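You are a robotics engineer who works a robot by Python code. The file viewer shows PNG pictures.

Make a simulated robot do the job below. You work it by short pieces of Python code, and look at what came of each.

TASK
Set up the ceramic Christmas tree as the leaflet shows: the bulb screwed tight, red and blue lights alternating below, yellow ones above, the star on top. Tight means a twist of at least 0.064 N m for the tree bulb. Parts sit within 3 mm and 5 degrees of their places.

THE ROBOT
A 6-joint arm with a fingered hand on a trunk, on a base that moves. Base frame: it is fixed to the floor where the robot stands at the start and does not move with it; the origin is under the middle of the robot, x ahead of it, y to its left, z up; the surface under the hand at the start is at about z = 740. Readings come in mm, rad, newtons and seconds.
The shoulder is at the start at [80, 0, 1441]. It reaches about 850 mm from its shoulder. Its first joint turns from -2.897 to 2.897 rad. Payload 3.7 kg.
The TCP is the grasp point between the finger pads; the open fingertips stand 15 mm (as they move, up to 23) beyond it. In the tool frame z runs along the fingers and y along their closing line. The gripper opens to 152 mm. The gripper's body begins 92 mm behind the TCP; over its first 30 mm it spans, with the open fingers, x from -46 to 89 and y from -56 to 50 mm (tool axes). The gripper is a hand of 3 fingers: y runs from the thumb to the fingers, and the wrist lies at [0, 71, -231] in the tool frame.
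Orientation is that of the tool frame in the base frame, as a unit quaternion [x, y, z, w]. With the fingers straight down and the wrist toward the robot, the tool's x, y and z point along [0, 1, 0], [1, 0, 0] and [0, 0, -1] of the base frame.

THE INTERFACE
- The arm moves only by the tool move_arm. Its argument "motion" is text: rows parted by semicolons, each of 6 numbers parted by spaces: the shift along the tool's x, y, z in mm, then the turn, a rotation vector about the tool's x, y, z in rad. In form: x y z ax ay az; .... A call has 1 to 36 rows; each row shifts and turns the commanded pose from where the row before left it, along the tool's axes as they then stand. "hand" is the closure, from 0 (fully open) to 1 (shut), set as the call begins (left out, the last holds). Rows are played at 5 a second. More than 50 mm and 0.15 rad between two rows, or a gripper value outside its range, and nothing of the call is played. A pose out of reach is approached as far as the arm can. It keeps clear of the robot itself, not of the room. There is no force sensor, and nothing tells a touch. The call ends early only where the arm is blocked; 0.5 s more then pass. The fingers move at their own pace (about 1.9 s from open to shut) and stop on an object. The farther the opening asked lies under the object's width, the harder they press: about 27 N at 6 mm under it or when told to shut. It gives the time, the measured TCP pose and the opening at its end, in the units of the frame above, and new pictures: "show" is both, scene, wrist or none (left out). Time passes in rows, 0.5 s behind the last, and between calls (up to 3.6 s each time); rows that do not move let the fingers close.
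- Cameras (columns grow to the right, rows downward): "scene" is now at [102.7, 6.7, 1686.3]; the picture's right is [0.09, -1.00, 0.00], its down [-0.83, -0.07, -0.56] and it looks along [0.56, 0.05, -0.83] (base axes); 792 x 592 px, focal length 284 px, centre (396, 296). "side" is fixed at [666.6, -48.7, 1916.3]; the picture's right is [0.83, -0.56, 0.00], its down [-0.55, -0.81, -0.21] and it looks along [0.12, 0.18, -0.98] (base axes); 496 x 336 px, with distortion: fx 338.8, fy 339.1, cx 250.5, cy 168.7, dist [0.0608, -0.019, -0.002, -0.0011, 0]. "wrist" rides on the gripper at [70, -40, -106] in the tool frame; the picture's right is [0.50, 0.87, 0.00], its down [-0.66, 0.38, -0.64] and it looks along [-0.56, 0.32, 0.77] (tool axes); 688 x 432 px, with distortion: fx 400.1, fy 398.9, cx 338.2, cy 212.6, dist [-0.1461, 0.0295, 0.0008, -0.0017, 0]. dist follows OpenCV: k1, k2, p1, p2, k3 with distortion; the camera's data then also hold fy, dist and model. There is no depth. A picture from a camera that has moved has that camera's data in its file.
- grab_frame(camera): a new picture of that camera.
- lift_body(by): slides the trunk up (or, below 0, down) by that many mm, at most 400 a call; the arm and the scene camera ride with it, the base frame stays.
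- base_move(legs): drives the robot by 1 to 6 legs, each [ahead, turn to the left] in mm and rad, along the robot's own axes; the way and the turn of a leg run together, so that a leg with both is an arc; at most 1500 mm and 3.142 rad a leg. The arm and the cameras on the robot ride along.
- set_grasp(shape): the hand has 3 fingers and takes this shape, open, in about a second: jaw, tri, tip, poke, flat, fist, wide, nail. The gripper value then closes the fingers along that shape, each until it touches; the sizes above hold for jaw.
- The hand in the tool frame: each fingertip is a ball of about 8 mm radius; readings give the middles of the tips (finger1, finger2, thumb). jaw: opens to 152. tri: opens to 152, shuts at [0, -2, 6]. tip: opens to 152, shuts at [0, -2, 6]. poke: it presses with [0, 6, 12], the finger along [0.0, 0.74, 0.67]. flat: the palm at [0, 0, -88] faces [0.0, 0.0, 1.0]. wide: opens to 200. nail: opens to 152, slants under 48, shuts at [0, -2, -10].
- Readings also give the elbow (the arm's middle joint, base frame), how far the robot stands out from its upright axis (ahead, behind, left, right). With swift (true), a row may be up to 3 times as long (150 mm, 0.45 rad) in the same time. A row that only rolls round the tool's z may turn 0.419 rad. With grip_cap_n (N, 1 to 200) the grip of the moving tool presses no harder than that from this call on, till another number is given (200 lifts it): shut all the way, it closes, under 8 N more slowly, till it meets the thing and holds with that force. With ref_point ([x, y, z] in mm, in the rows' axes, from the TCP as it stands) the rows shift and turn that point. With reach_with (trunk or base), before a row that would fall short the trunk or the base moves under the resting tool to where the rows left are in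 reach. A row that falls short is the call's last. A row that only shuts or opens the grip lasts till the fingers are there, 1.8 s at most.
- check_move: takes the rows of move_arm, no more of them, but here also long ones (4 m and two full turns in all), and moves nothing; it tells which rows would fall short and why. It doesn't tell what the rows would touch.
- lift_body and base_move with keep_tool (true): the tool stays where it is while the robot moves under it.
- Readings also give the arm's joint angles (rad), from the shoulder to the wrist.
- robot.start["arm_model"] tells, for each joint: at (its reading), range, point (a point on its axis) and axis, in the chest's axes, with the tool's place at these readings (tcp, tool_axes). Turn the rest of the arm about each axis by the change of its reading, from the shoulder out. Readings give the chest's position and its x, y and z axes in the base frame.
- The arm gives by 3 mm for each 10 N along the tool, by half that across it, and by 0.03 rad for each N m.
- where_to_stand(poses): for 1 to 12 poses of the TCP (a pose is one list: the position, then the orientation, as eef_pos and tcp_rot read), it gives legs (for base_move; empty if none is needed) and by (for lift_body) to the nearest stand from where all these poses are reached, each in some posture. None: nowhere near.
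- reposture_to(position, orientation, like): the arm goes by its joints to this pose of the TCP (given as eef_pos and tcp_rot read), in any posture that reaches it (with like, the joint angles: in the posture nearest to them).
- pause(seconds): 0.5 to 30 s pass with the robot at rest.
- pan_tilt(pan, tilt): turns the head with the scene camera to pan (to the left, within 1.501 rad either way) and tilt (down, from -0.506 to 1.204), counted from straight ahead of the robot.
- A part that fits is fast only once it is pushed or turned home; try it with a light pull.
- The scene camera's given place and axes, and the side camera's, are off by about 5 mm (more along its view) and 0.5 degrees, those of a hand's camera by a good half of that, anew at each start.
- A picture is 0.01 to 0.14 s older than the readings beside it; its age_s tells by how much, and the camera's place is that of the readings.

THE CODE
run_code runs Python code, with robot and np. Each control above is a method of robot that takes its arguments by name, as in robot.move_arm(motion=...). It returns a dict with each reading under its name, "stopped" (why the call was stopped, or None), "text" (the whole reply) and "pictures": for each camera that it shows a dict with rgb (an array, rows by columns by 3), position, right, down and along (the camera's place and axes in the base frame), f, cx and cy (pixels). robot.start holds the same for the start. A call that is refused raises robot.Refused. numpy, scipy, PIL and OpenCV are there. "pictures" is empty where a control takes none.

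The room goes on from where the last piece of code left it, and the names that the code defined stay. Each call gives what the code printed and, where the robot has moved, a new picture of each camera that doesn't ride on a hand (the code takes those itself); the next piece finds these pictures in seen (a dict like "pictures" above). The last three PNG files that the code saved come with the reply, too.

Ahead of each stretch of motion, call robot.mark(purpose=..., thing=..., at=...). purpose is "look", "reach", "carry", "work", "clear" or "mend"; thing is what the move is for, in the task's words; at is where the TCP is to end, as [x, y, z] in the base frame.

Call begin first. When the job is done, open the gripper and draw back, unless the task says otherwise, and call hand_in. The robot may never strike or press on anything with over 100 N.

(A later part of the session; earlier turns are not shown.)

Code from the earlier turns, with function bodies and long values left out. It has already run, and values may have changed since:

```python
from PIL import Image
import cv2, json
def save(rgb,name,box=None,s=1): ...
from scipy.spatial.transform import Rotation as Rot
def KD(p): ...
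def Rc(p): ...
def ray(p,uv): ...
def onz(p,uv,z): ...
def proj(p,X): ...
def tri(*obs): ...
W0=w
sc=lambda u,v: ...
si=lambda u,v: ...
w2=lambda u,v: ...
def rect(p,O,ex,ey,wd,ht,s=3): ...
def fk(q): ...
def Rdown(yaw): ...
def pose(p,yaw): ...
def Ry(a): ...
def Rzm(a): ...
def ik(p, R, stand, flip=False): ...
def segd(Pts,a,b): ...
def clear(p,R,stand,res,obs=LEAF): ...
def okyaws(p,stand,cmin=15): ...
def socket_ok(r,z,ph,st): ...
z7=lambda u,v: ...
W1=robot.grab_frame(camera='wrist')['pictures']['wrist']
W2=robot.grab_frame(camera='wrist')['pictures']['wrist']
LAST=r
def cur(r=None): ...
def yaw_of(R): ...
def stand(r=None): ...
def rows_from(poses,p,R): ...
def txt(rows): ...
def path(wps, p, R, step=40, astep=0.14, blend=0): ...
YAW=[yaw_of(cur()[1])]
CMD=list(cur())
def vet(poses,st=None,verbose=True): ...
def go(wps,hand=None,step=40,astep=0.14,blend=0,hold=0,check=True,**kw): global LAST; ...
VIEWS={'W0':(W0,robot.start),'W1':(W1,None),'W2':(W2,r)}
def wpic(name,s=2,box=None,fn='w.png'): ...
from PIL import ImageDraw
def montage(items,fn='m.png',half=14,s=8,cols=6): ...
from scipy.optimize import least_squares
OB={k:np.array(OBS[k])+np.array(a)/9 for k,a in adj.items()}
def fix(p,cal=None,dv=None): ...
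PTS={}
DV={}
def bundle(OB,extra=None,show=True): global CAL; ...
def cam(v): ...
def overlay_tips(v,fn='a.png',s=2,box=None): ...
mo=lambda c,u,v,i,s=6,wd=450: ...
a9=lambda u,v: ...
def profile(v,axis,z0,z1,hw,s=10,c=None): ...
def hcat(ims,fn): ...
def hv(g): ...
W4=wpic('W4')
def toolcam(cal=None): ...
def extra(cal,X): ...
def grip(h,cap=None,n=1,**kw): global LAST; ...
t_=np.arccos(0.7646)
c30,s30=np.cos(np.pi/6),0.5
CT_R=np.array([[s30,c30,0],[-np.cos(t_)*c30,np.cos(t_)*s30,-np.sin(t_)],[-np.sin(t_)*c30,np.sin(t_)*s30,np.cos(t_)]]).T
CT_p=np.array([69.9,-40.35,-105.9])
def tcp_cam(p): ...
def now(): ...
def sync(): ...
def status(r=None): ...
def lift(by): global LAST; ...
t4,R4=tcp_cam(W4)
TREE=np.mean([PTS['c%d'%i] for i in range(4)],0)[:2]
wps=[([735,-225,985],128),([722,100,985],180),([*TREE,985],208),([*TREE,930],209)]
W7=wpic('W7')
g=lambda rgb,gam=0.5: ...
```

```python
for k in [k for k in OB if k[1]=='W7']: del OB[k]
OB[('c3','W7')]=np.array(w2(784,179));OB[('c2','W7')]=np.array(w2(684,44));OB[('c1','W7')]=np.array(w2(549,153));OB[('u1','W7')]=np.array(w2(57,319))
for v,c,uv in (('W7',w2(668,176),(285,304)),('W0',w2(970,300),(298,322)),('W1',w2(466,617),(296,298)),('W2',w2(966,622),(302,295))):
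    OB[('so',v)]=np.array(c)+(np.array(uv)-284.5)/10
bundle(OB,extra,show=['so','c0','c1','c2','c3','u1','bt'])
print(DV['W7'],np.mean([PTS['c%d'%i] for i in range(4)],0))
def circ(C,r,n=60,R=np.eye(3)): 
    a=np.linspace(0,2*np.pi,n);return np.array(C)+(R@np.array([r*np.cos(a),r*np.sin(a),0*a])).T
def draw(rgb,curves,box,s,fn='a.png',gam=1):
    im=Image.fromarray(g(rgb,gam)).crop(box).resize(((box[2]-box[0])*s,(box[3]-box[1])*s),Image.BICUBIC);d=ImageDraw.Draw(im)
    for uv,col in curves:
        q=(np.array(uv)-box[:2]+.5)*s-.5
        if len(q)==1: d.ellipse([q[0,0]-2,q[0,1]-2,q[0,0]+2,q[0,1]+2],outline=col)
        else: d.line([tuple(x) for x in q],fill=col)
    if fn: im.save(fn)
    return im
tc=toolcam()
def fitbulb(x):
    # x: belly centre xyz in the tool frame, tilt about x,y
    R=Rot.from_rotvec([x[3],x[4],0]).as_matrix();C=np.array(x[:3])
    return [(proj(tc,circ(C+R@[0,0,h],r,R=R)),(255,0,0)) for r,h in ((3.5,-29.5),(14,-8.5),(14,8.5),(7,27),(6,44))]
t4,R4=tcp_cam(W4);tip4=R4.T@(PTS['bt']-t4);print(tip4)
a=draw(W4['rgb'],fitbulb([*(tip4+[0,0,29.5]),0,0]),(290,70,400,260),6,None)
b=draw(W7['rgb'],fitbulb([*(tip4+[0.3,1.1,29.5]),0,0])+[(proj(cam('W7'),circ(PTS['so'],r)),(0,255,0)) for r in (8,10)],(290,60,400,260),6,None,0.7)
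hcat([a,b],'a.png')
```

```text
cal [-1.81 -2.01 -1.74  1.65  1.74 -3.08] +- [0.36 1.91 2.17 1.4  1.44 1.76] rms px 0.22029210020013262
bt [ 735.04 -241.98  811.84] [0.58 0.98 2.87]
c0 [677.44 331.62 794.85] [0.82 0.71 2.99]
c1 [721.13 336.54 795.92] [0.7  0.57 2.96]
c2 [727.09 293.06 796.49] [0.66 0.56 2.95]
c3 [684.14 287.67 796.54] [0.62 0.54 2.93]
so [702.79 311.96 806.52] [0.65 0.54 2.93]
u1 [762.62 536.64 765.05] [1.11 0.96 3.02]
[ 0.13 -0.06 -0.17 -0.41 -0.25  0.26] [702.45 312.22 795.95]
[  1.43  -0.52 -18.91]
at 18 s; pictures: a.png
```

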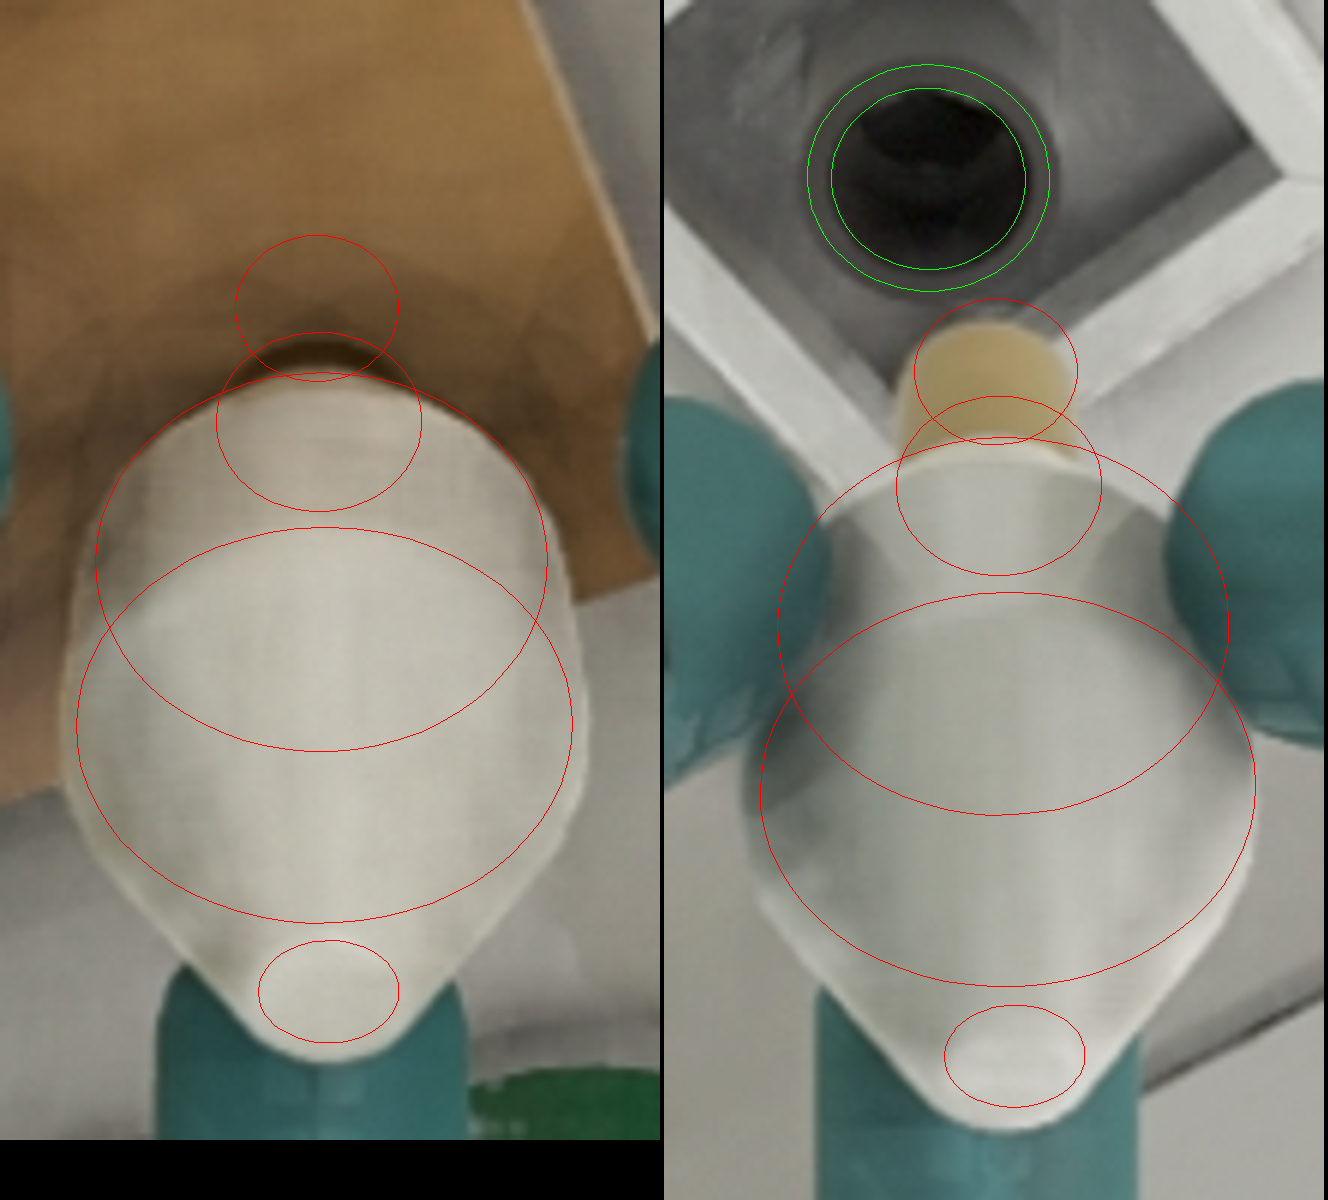

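```python
def sync():
    CMD[0]=now()[0]
SO=PTS['so'].copy();BOFF=np.array([1.1,0.7,0])
def aim(P,off,yaw,z):
    q=np.array(P[:2])-(Rdown(np.radians(yaw))@off)[:2];return [q[0],q[1],z]
sync()
tg=aim(SO,BOFF,209,861);robot.mark(purpose='carry',thing='tree bulb',at=tg)
go([(tg,209)],step=10)
W8=wpic('W8')
def bulbview(p,fn='a.png'):
    c=fix(p);t,R=tcp_cam(p)
    cv=[(proj(c,circ(SO,r)),(0,255,0)) for r in (8.3,10.5)]
    E=t+R@np.array([BOFF[0],BOFF[1],49.5]);cv.append((proj(c,circ(E,6.5)),(255,0,0)));print('end',E,'to socket',SO-E)
    return draw(p['rgb'],cv,(290,70,400,260),6,fn,0.6)
bulbview(W8)
```

```text
vet: rows 3 joint margin 0.38 leaflet 25 reach 504
t 19.5 tcp [702.26 311.46 857.68] yaw -150.7 meas-cmd [-0.61 -1.8  -3.32] rot mrad [-4.1  7.9  5.4] gap 26.4 chest z 1402.8 stopped None
end [701.8  309.96 808.19] to socket [ 0.99  2.   -1.67]
at 19 s; pictures: scene, side, w.png, a.png
```

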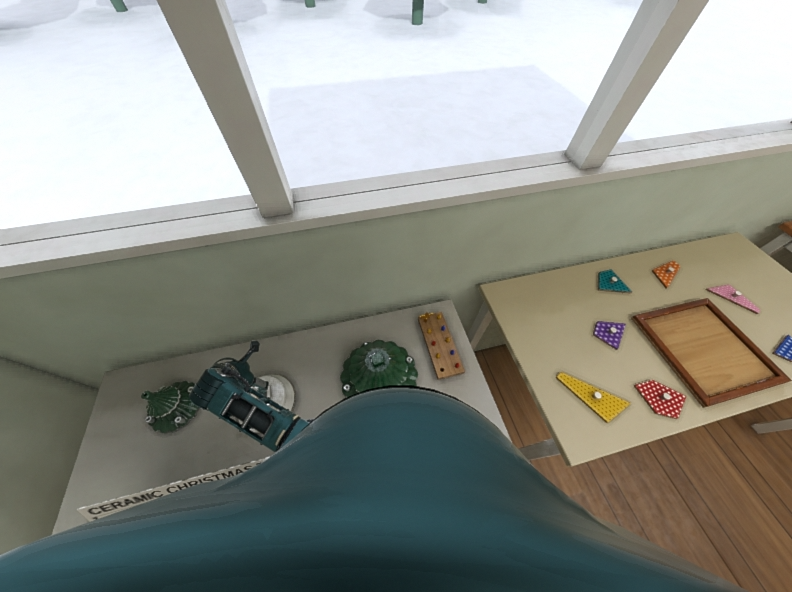

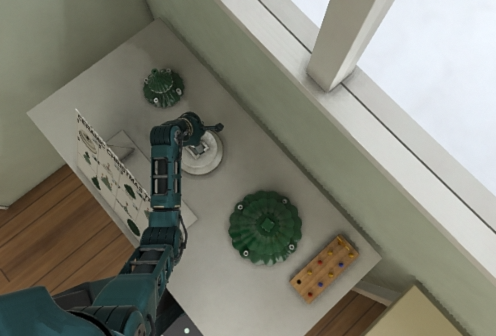

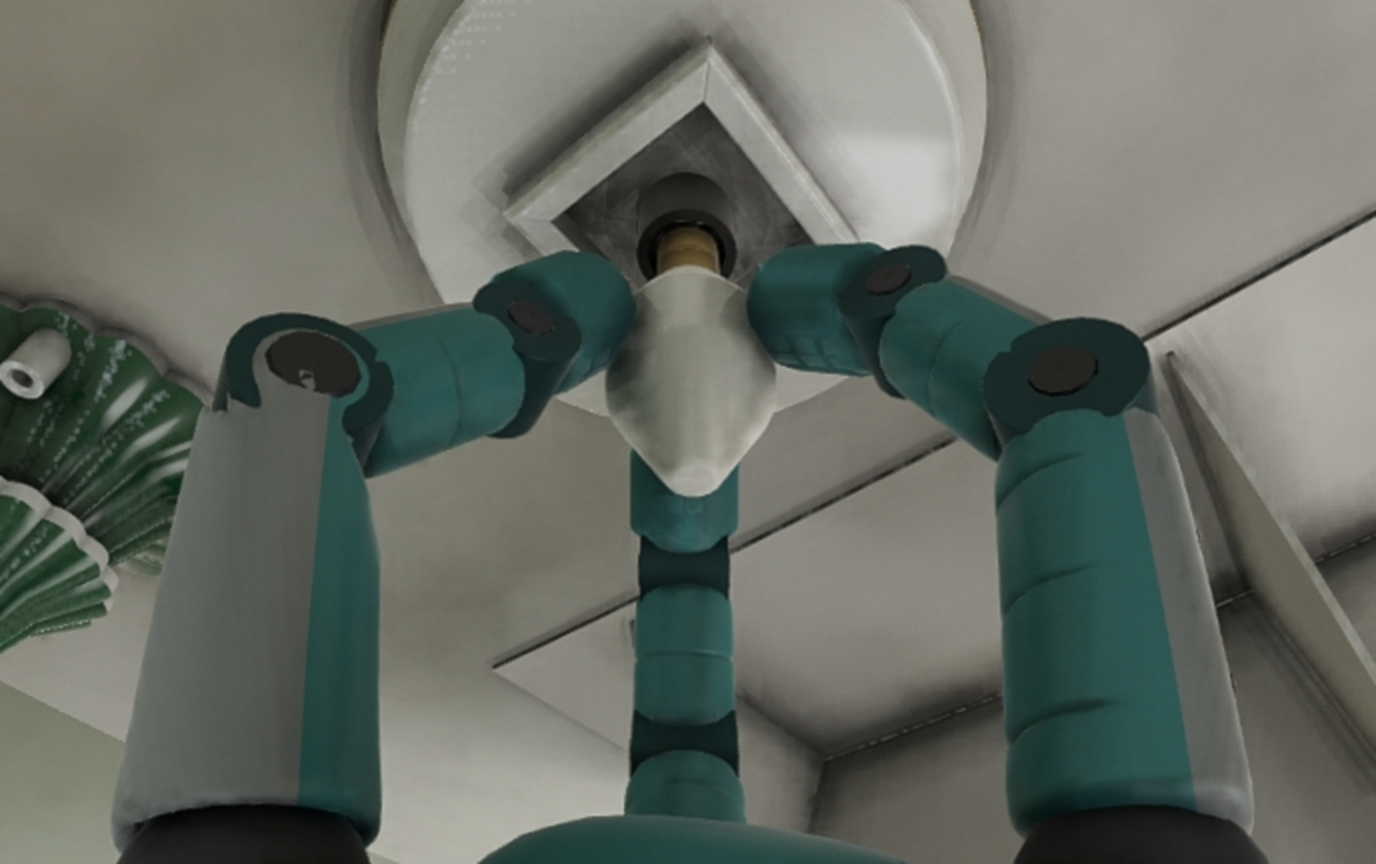

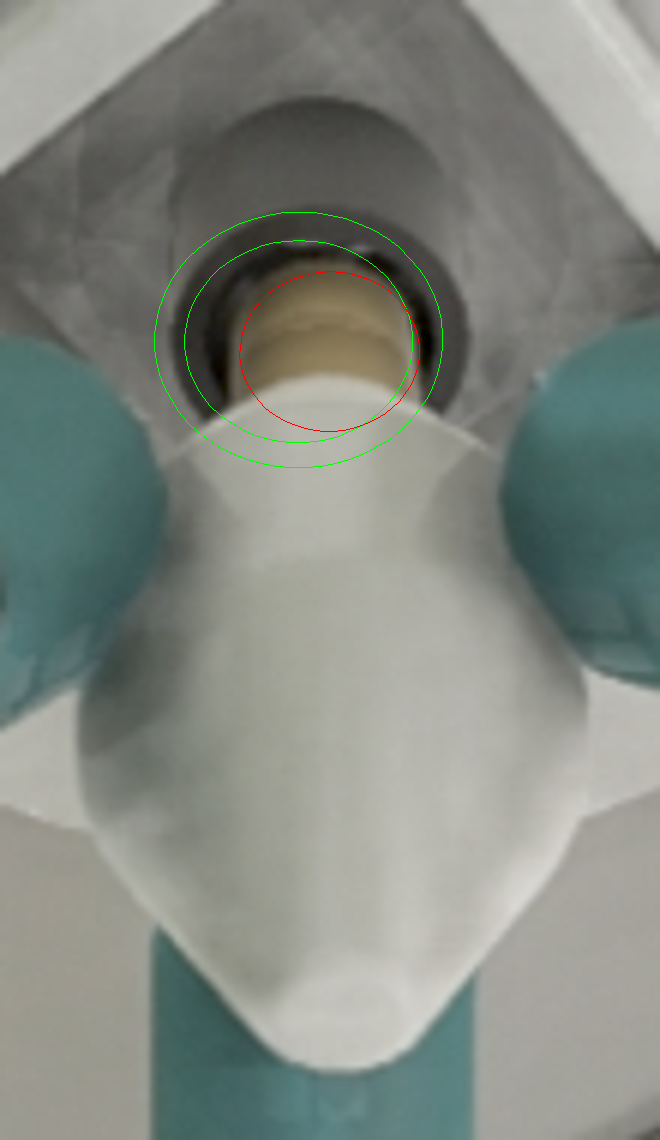

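```python
def fkpos(r=None):
    r=r or LAST;p,R,_=fk(np.array(r['joint angles']));A=np.array(r['chest axes']).T;return np.array(r['chest position'])+A@p,A@R
def status(r=None):
    r=r or LAST;p,R=now();p2,R2=cur(r);p3,R3=fkpos(r)
    e=np.mean([Rot.from_matrix(X@CMD[1].T).as_rotvec() for X in (R,R2,R3)],0)
    print('t %.1f'%r['time'],'cmd',CMD[0],'yaw %.1f'%YAW[0],'| cam',(p-CMD[0]).round(1),'eef',(p2-CMD[0]).round(1),'fk',(p3-CMD[0]).round(1),'| rot',(e*1e3).round(0),'gap',r['finger_gap'],'cz',r['chest position'][2],r['stopped'] or '')
status()
p=wpic('W8b');a=bulbview(p,None)
robot.mark(purpose='work',thing='tree bulb',at=list(CMD[0]+[0,0,-9]))
go([(CMD[0]+[0,0,-9],209)],step=3)
W9=wpic('W9');hcat([a,bulbview(W9,None)],'a.png')
```

```text
t 19.5 cmd [702.87 313.26 861.  ] yaw 209.0 | cam [-0.6 -1.8 -3.3] eef [ 0.2 -0.4 -4.1] fk [ 0.3 -0.9 -2.3] | rot [-4.  8.  5.] gap 26.4 cz 1402.8 
end [701.8  309.96 808.19] to socket [ 0.99  2.   -1.67]
vet: rows 3 joint margin 0.40 leaflet 22 reach 509
t 20.6 cmd [702.87 313.26 852.  ] yaw 209.0 | cam [0.4 0.6 0.5] eef [ 0.3  0.2 -2.2] fk [ 0.4  0.6 -0.2] | rot [-3.  7.  6.] gap 26.1 cz 1402.8 
end [702.86 312.47 802.97] to socket [-0.08 -0.51  3.55]
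at 21 s; pictures: scene, side, w.png, a.png
```

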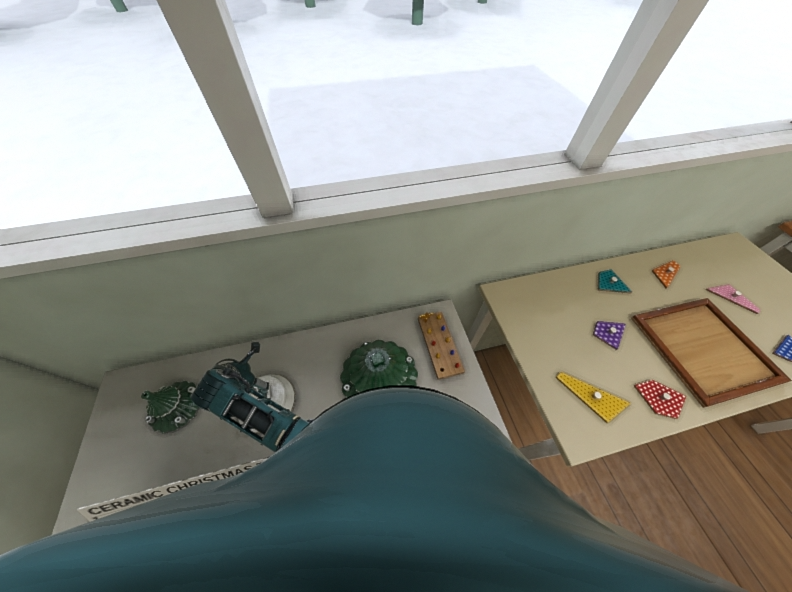

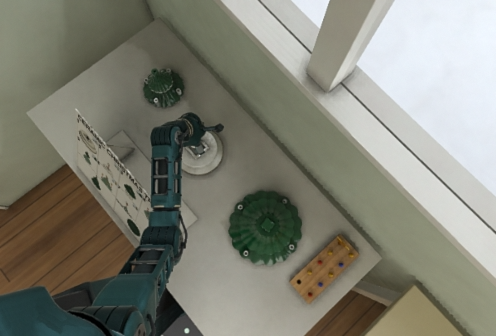

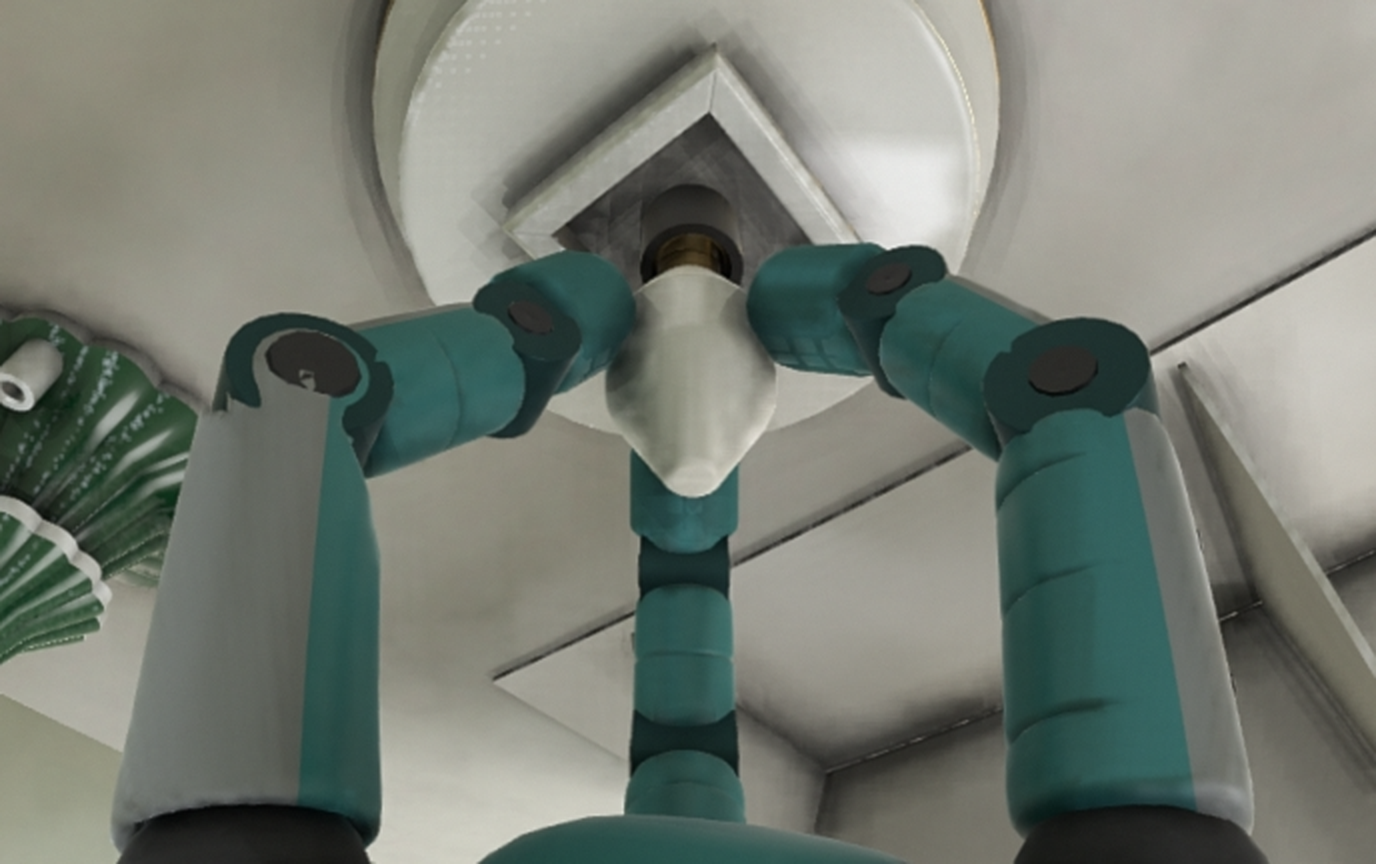

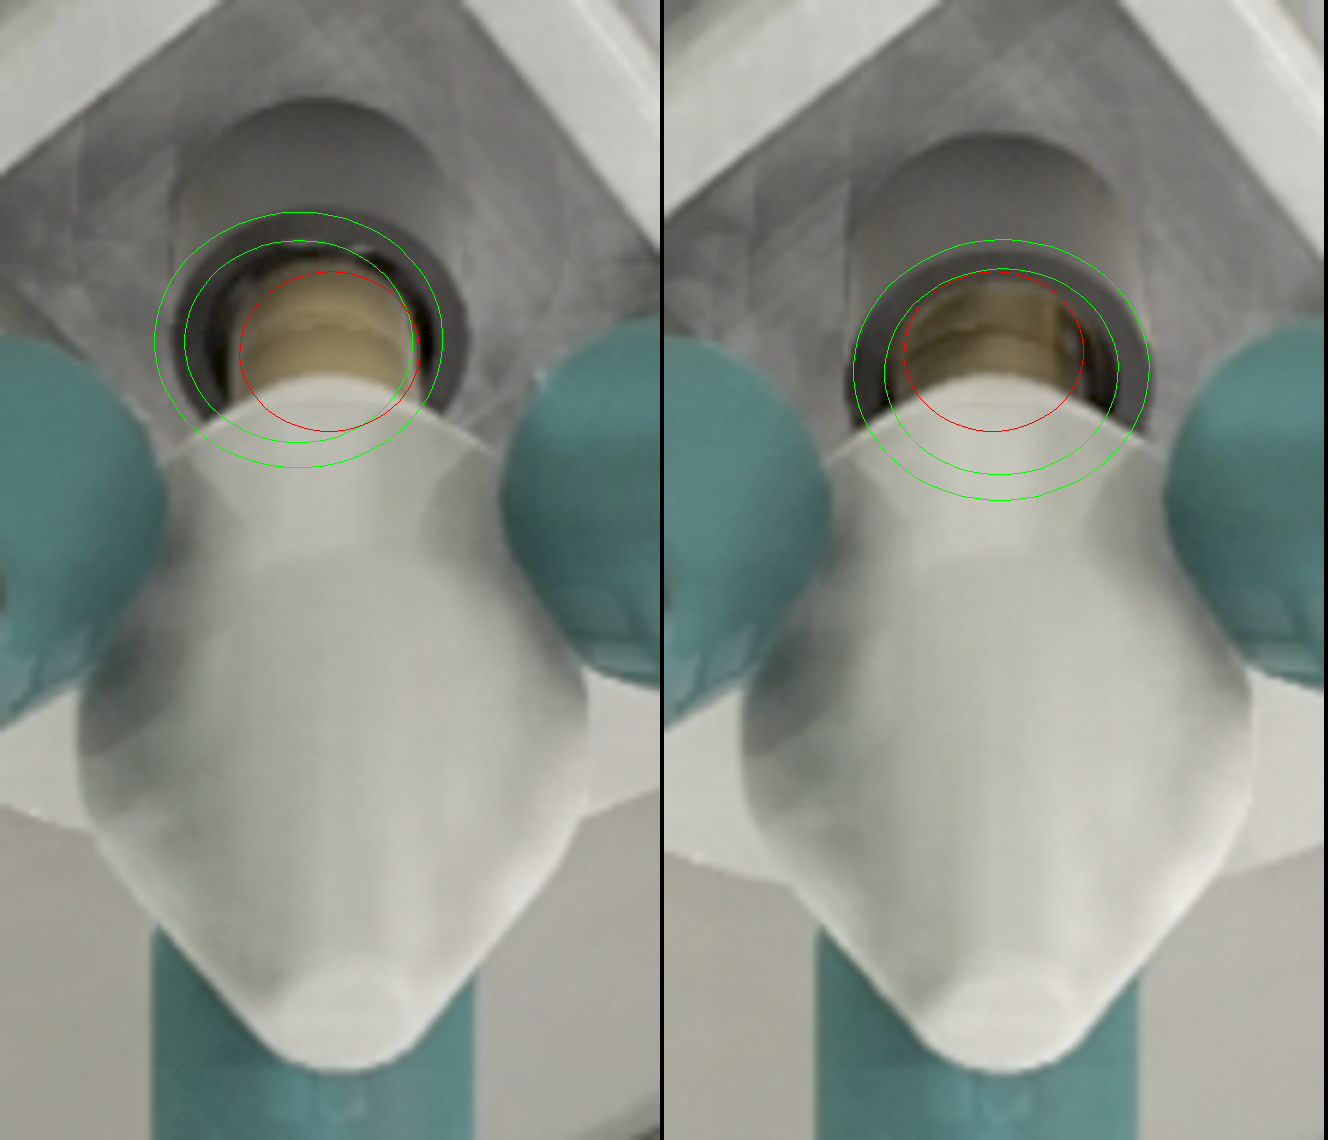

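```python
def track(pa,pb,uv,half=9,srch=25):
    A=cv2.cvtColor(pa['rgb'],cv2.COLOR_RGB2GRAY);B=cv2.cvtColor(pb['rgb'],cv2.COLOR_RGB2GRAY)
    q,st,_=cv2.calcOpticalFlowPyrLK(A,B,np.array(uv,np.float32).reshape(-1,1,2),None,winSize=(2*half+1,)*2,maxLevel=2,criteria=(3,50,1e-3))
    return q[:,0].astype(float)
def shift(pa,pb,uv,zs):
    ca=fix(pa);X=np.array([onz(ca,u,z) for u,z in zip(uv,zs)]);q=track(pa,pb,uv)
    s=least_squares(lambda d:np.r_[((proj(fix(pa,None,d),X)-q)/.2).ravel(),d[3:]/4],np.zeros(6),loss='soft_l1')
    dR=Rot.from_rotvec(s.x[3:]*1e-3).as_matrix();t,_=tcp_cam(pa);arm=t-ca['position']
    return s.x[:3]+dR@arm-arm,s.x[3:],np.abs(s.fun[:-3]).max()*.2
F9=[w2(710,114),w2(550,236),w2(714,48),w2(503,229),w2(12,392),w2(492,679),w2(1184,366),w2(826,773),w2(100,595),w2(1255,605)];Z9=[796,796,796,796,765,738,738,738,785,738]
print('W9->W8',shift(W9,W8,F9,Z9))
go([(CMD[0]+[0,0,-3],209)],step=3)
W10=wpic('W10');print('W9->W10',shift(W9,W10,F9,Z9),'bulb px',track(W9,W10,[w2(690,490),w2(690,270)])-[w2(690,490),w2(690,270)])
hcat([bulbview(W9,None),bulbview(W10,None)],'a.png')
```

```text
W9->W8 (array([-0.39, -0.9 ,  6.8 ]), array([ 0.99,  2.11, -1.66]), np.float64(75.59662261670326))
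vet: rows 1 joint margin 0.42 leaflet 22 reach 511
t 21.3 cmd [702.87 313.26 849.  ] yaw 209.0 | cam [ 0.6 -0.4 -0. ] eef [ 1. -1. -1.] fk [ 1.6 -0.5 -1.2] | rot [-3.  6.  5.] gap 26.1 cz 1401.5 
W9->W10 (array([-0.04, -0.7 , -2.54]), array([ 0.9 ,  0.19, -0.6 ]), np.float64(0.902109665311869)) bulb px [[ 1.46 -0.8 ]
 [ 0.86  1.38]]
end [702.86 312.47 802.97] to socket [-0.08 -0.51  3.55]
end [703.16 311.49 799.48] to socket [-0.37  0.47  7.04]
at 21 s; pictures: scene, side, w.png, a.png
```

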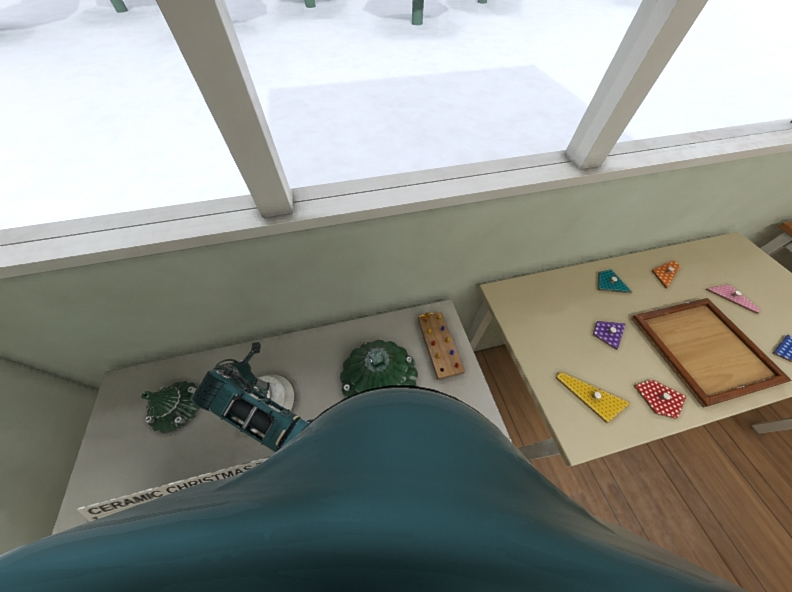

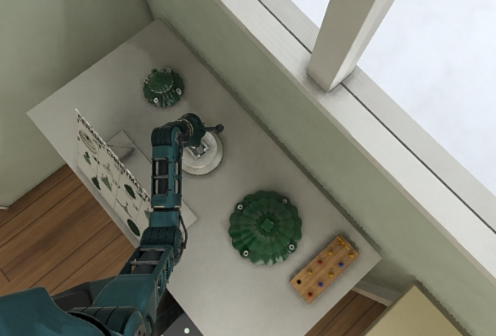

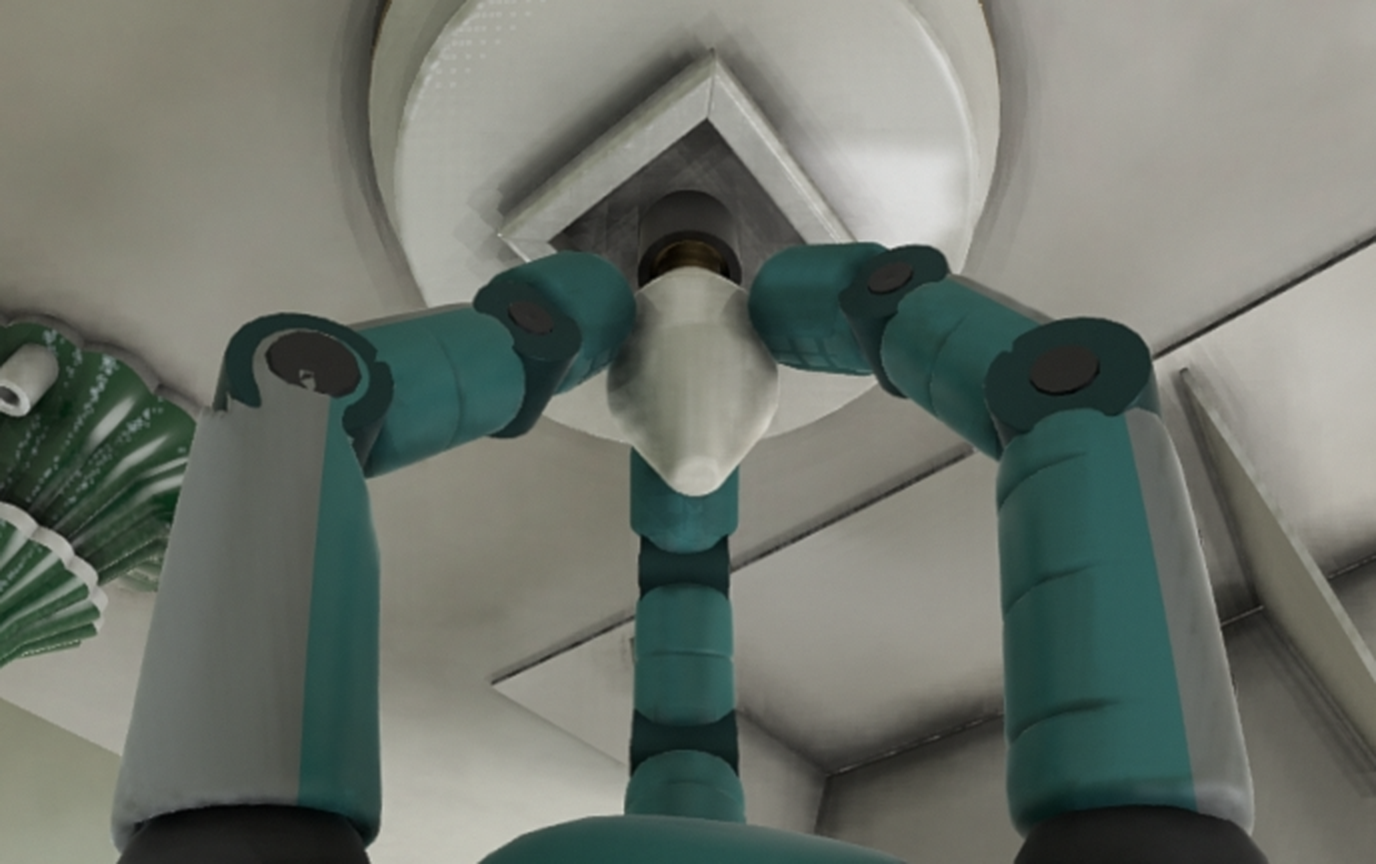

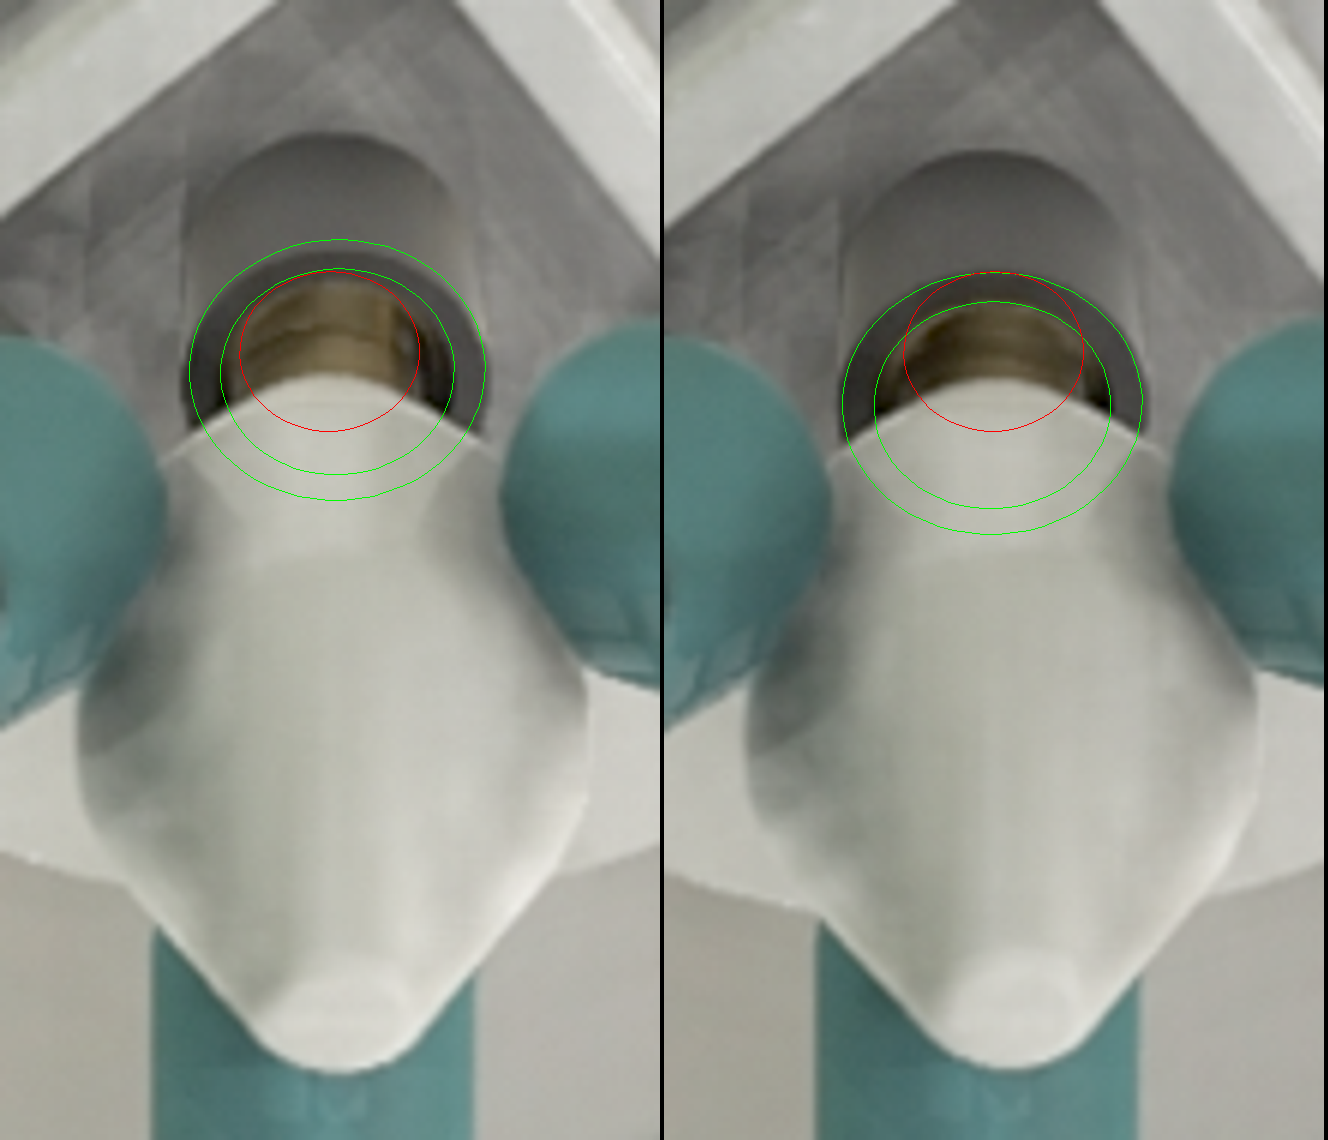

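```python
go([(CMD[0]+[0,0,-4],209)],step=2)
W11=wpic('W11');print('W9->W11',shift(W9,W11,F9,Z9),'bulb px',track(W9,W11,[w2(690,490),w2(690,270)])-[w2(690,490),w2(690,270)])
print(LAST['fingertips'])
hcat([bulbview(W10,None),bulbview(W11,None)],'a.png')
```

```text
vet: rows 2 joint margin 0.42 leaflet 20 reach 513
t 22.2 cmd [702.87 313.26 845.  ] yaw 209.0 | cam [ 0.3 -0.1  3. ] eef [-0.5  1.1  1.7] fk [0.9 0.9 2.4] | rot [-0.  4.  6.] gap 26.5 cz 1401.1 
W9->W11 (array([ 0.13, -0.42, -3.07]), array([ 2.14, -2.39,  0.06]), np.float64(0.7850395123554108)) bulb px [[1.61 0.82]
 [2.07 2.43]]
[[18.5, 11.0, 5.2], [-17.9, 10.7, 4.9], [-0.1, -18.6, 5.8]]
end [703.16 311.49 799.48] to socket [-0.37  0.47  7.04]
end [702.85 311.88 798.45] to socket [-0.06  0.08  8.07]
at 22 s; pictures: scene, side, w.png, a.png
```

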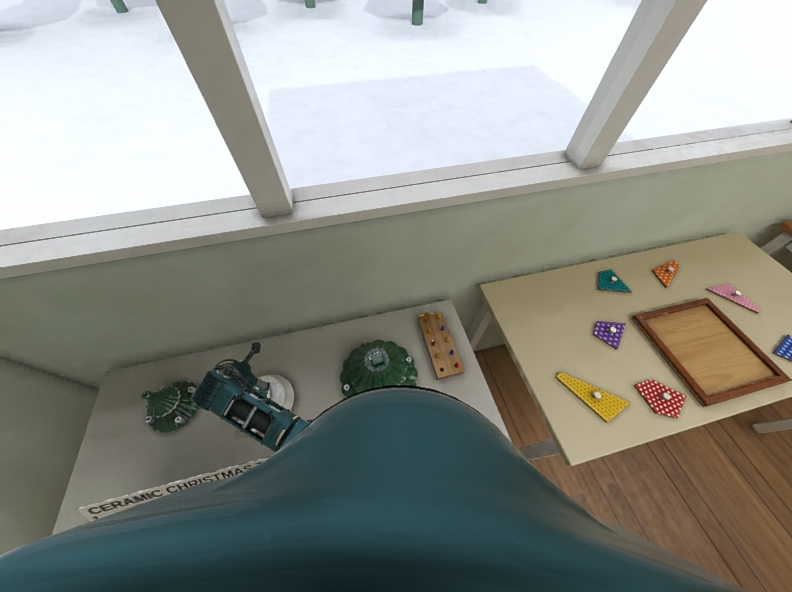

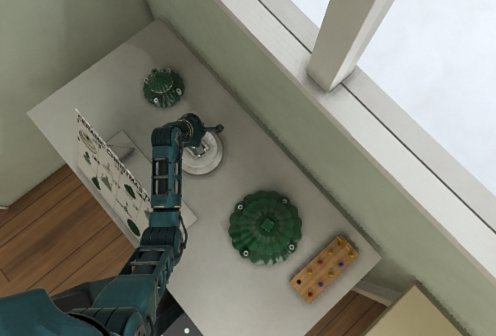

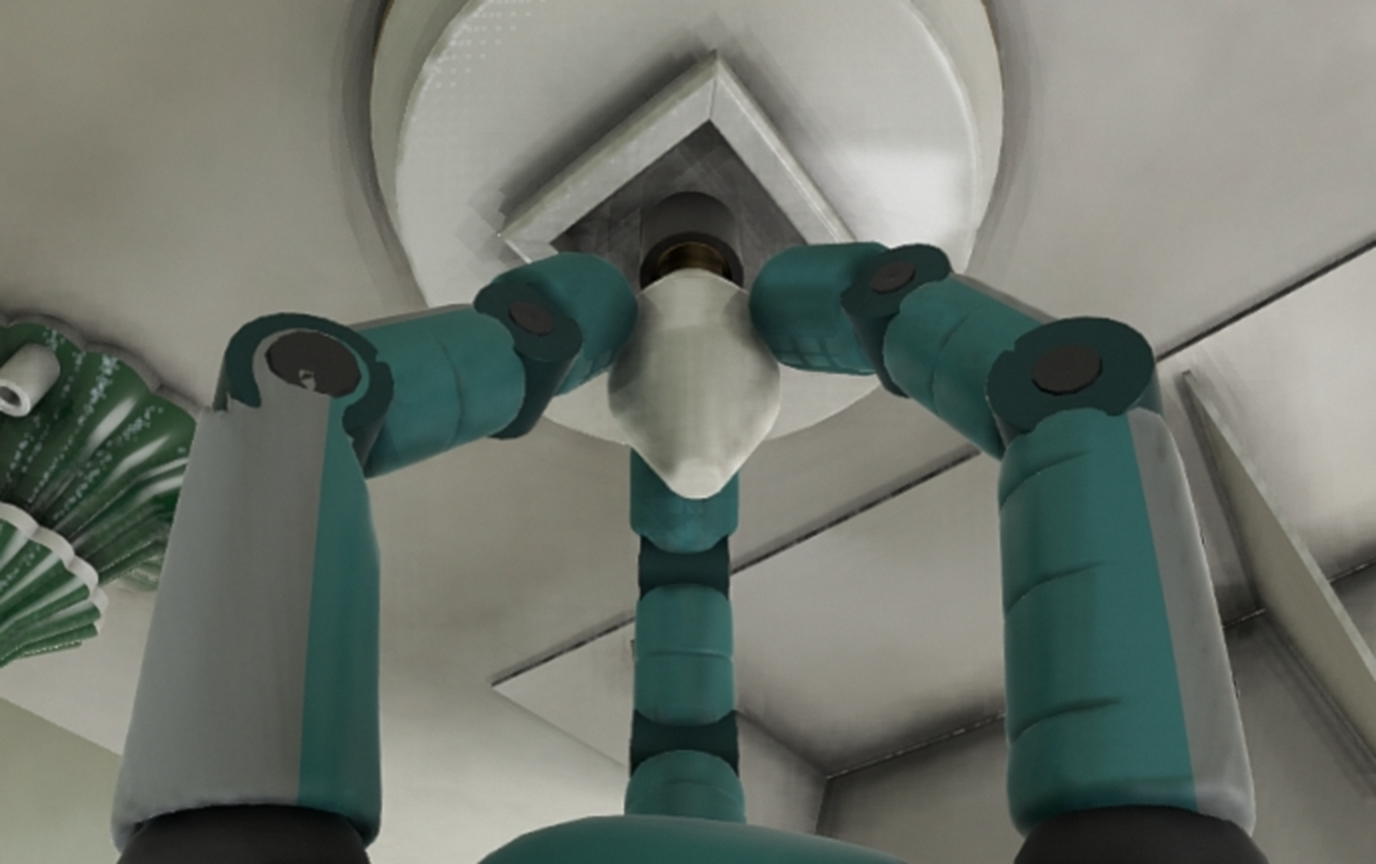

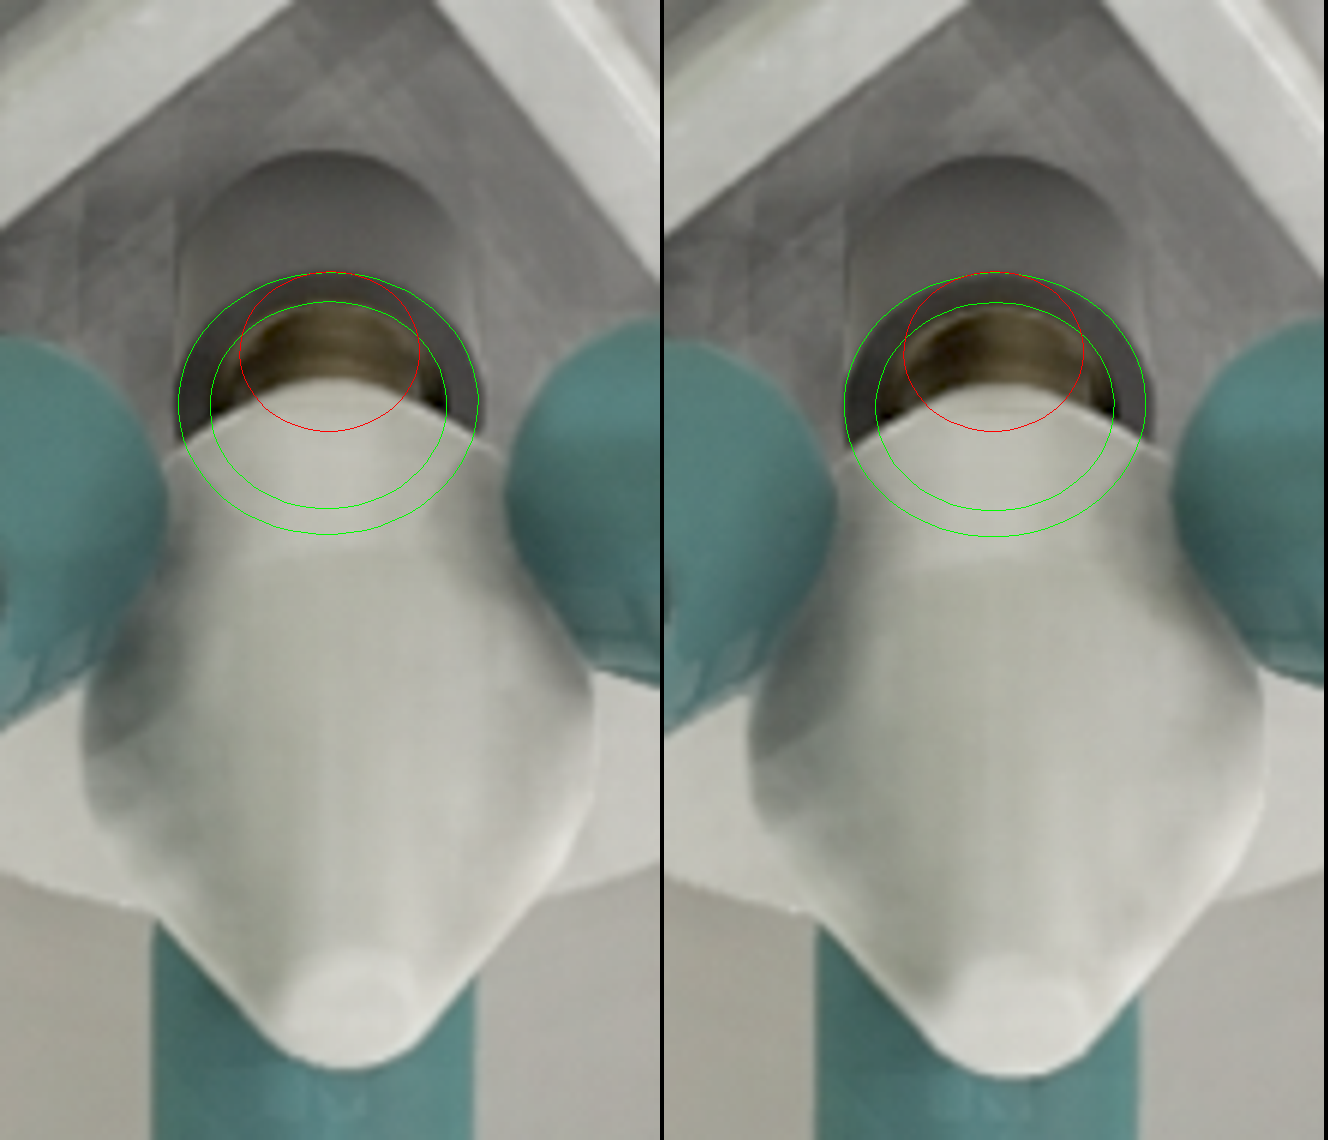

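```python
BOFF=np.array([1.3,1.0,0])
AXW=(CMD[0]+CMD[1]@BOFF)[:2].copy();print(AXW)
for y in (214,212,120,115,112,110,105):
    r_=ik(aim(AXW,BOFF,y,843),Rdown(np.radians(y)),stand());print(y,None if r_ is None else (round(r_[3],2),round(r_[4]),round(clear(aim(AXW,BOFF,y,843),Rdown(np.radians(y)),stand(),r_))))
def arc(y1,z1,off=None,n=8):
    off=BOFF if off is None else off
    return [(aim(AXW,off,YAW[0]+(y1-YAW[0])*t,CMD[0][2]+(z1-CMD[0][2])*t),YAW[0]+(y1-YAW[0])*t) for t in np.linspace(0,1,n+1)[1:]]
robot.mark(purpose='work',thing='tree bulb',at=aim(AXW,BOFF,115,846))
go(arc(115,846))
print(LAST['fingertips'])
W12=wpic('W12');bulbview(W12)
```

```text
[702.62 311.64]
214 (np.float64(0.31), 513, 19)
212 (np.float64(0.35), 514, 19)
120 (np.float64(0.27), 591, 86)
115 (np.float64(0.25), 595, 94)
112 (np.float64(0.24), 598, 99)
110 (np.float64(0.24), 599, 102)
105 (np.float64(0.24), 603, 112)
vet: rows 13 joint margin 0.23 leaflet 21 reach 594
t 25.3 cmd [704.22 311.28 846.  ] yaw 115.0 | cam [-0.7 -0.3  1.1] eef [-0.4 -0.1  1.5] fk [ 0.2  0.3 -0.2] | rot [1. 2. 6.] gap 26.9 cz 1400.6 
[[18.5, 11.0, 5.2], [-17.9, 10.7, 4.9], [0.0, -18.8, 6.5]]
end [701.71 311.3  797.56] to socket [1.07 0.66 8.96]
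at 25 s; pictures: scene, side, w.png, a.png
```

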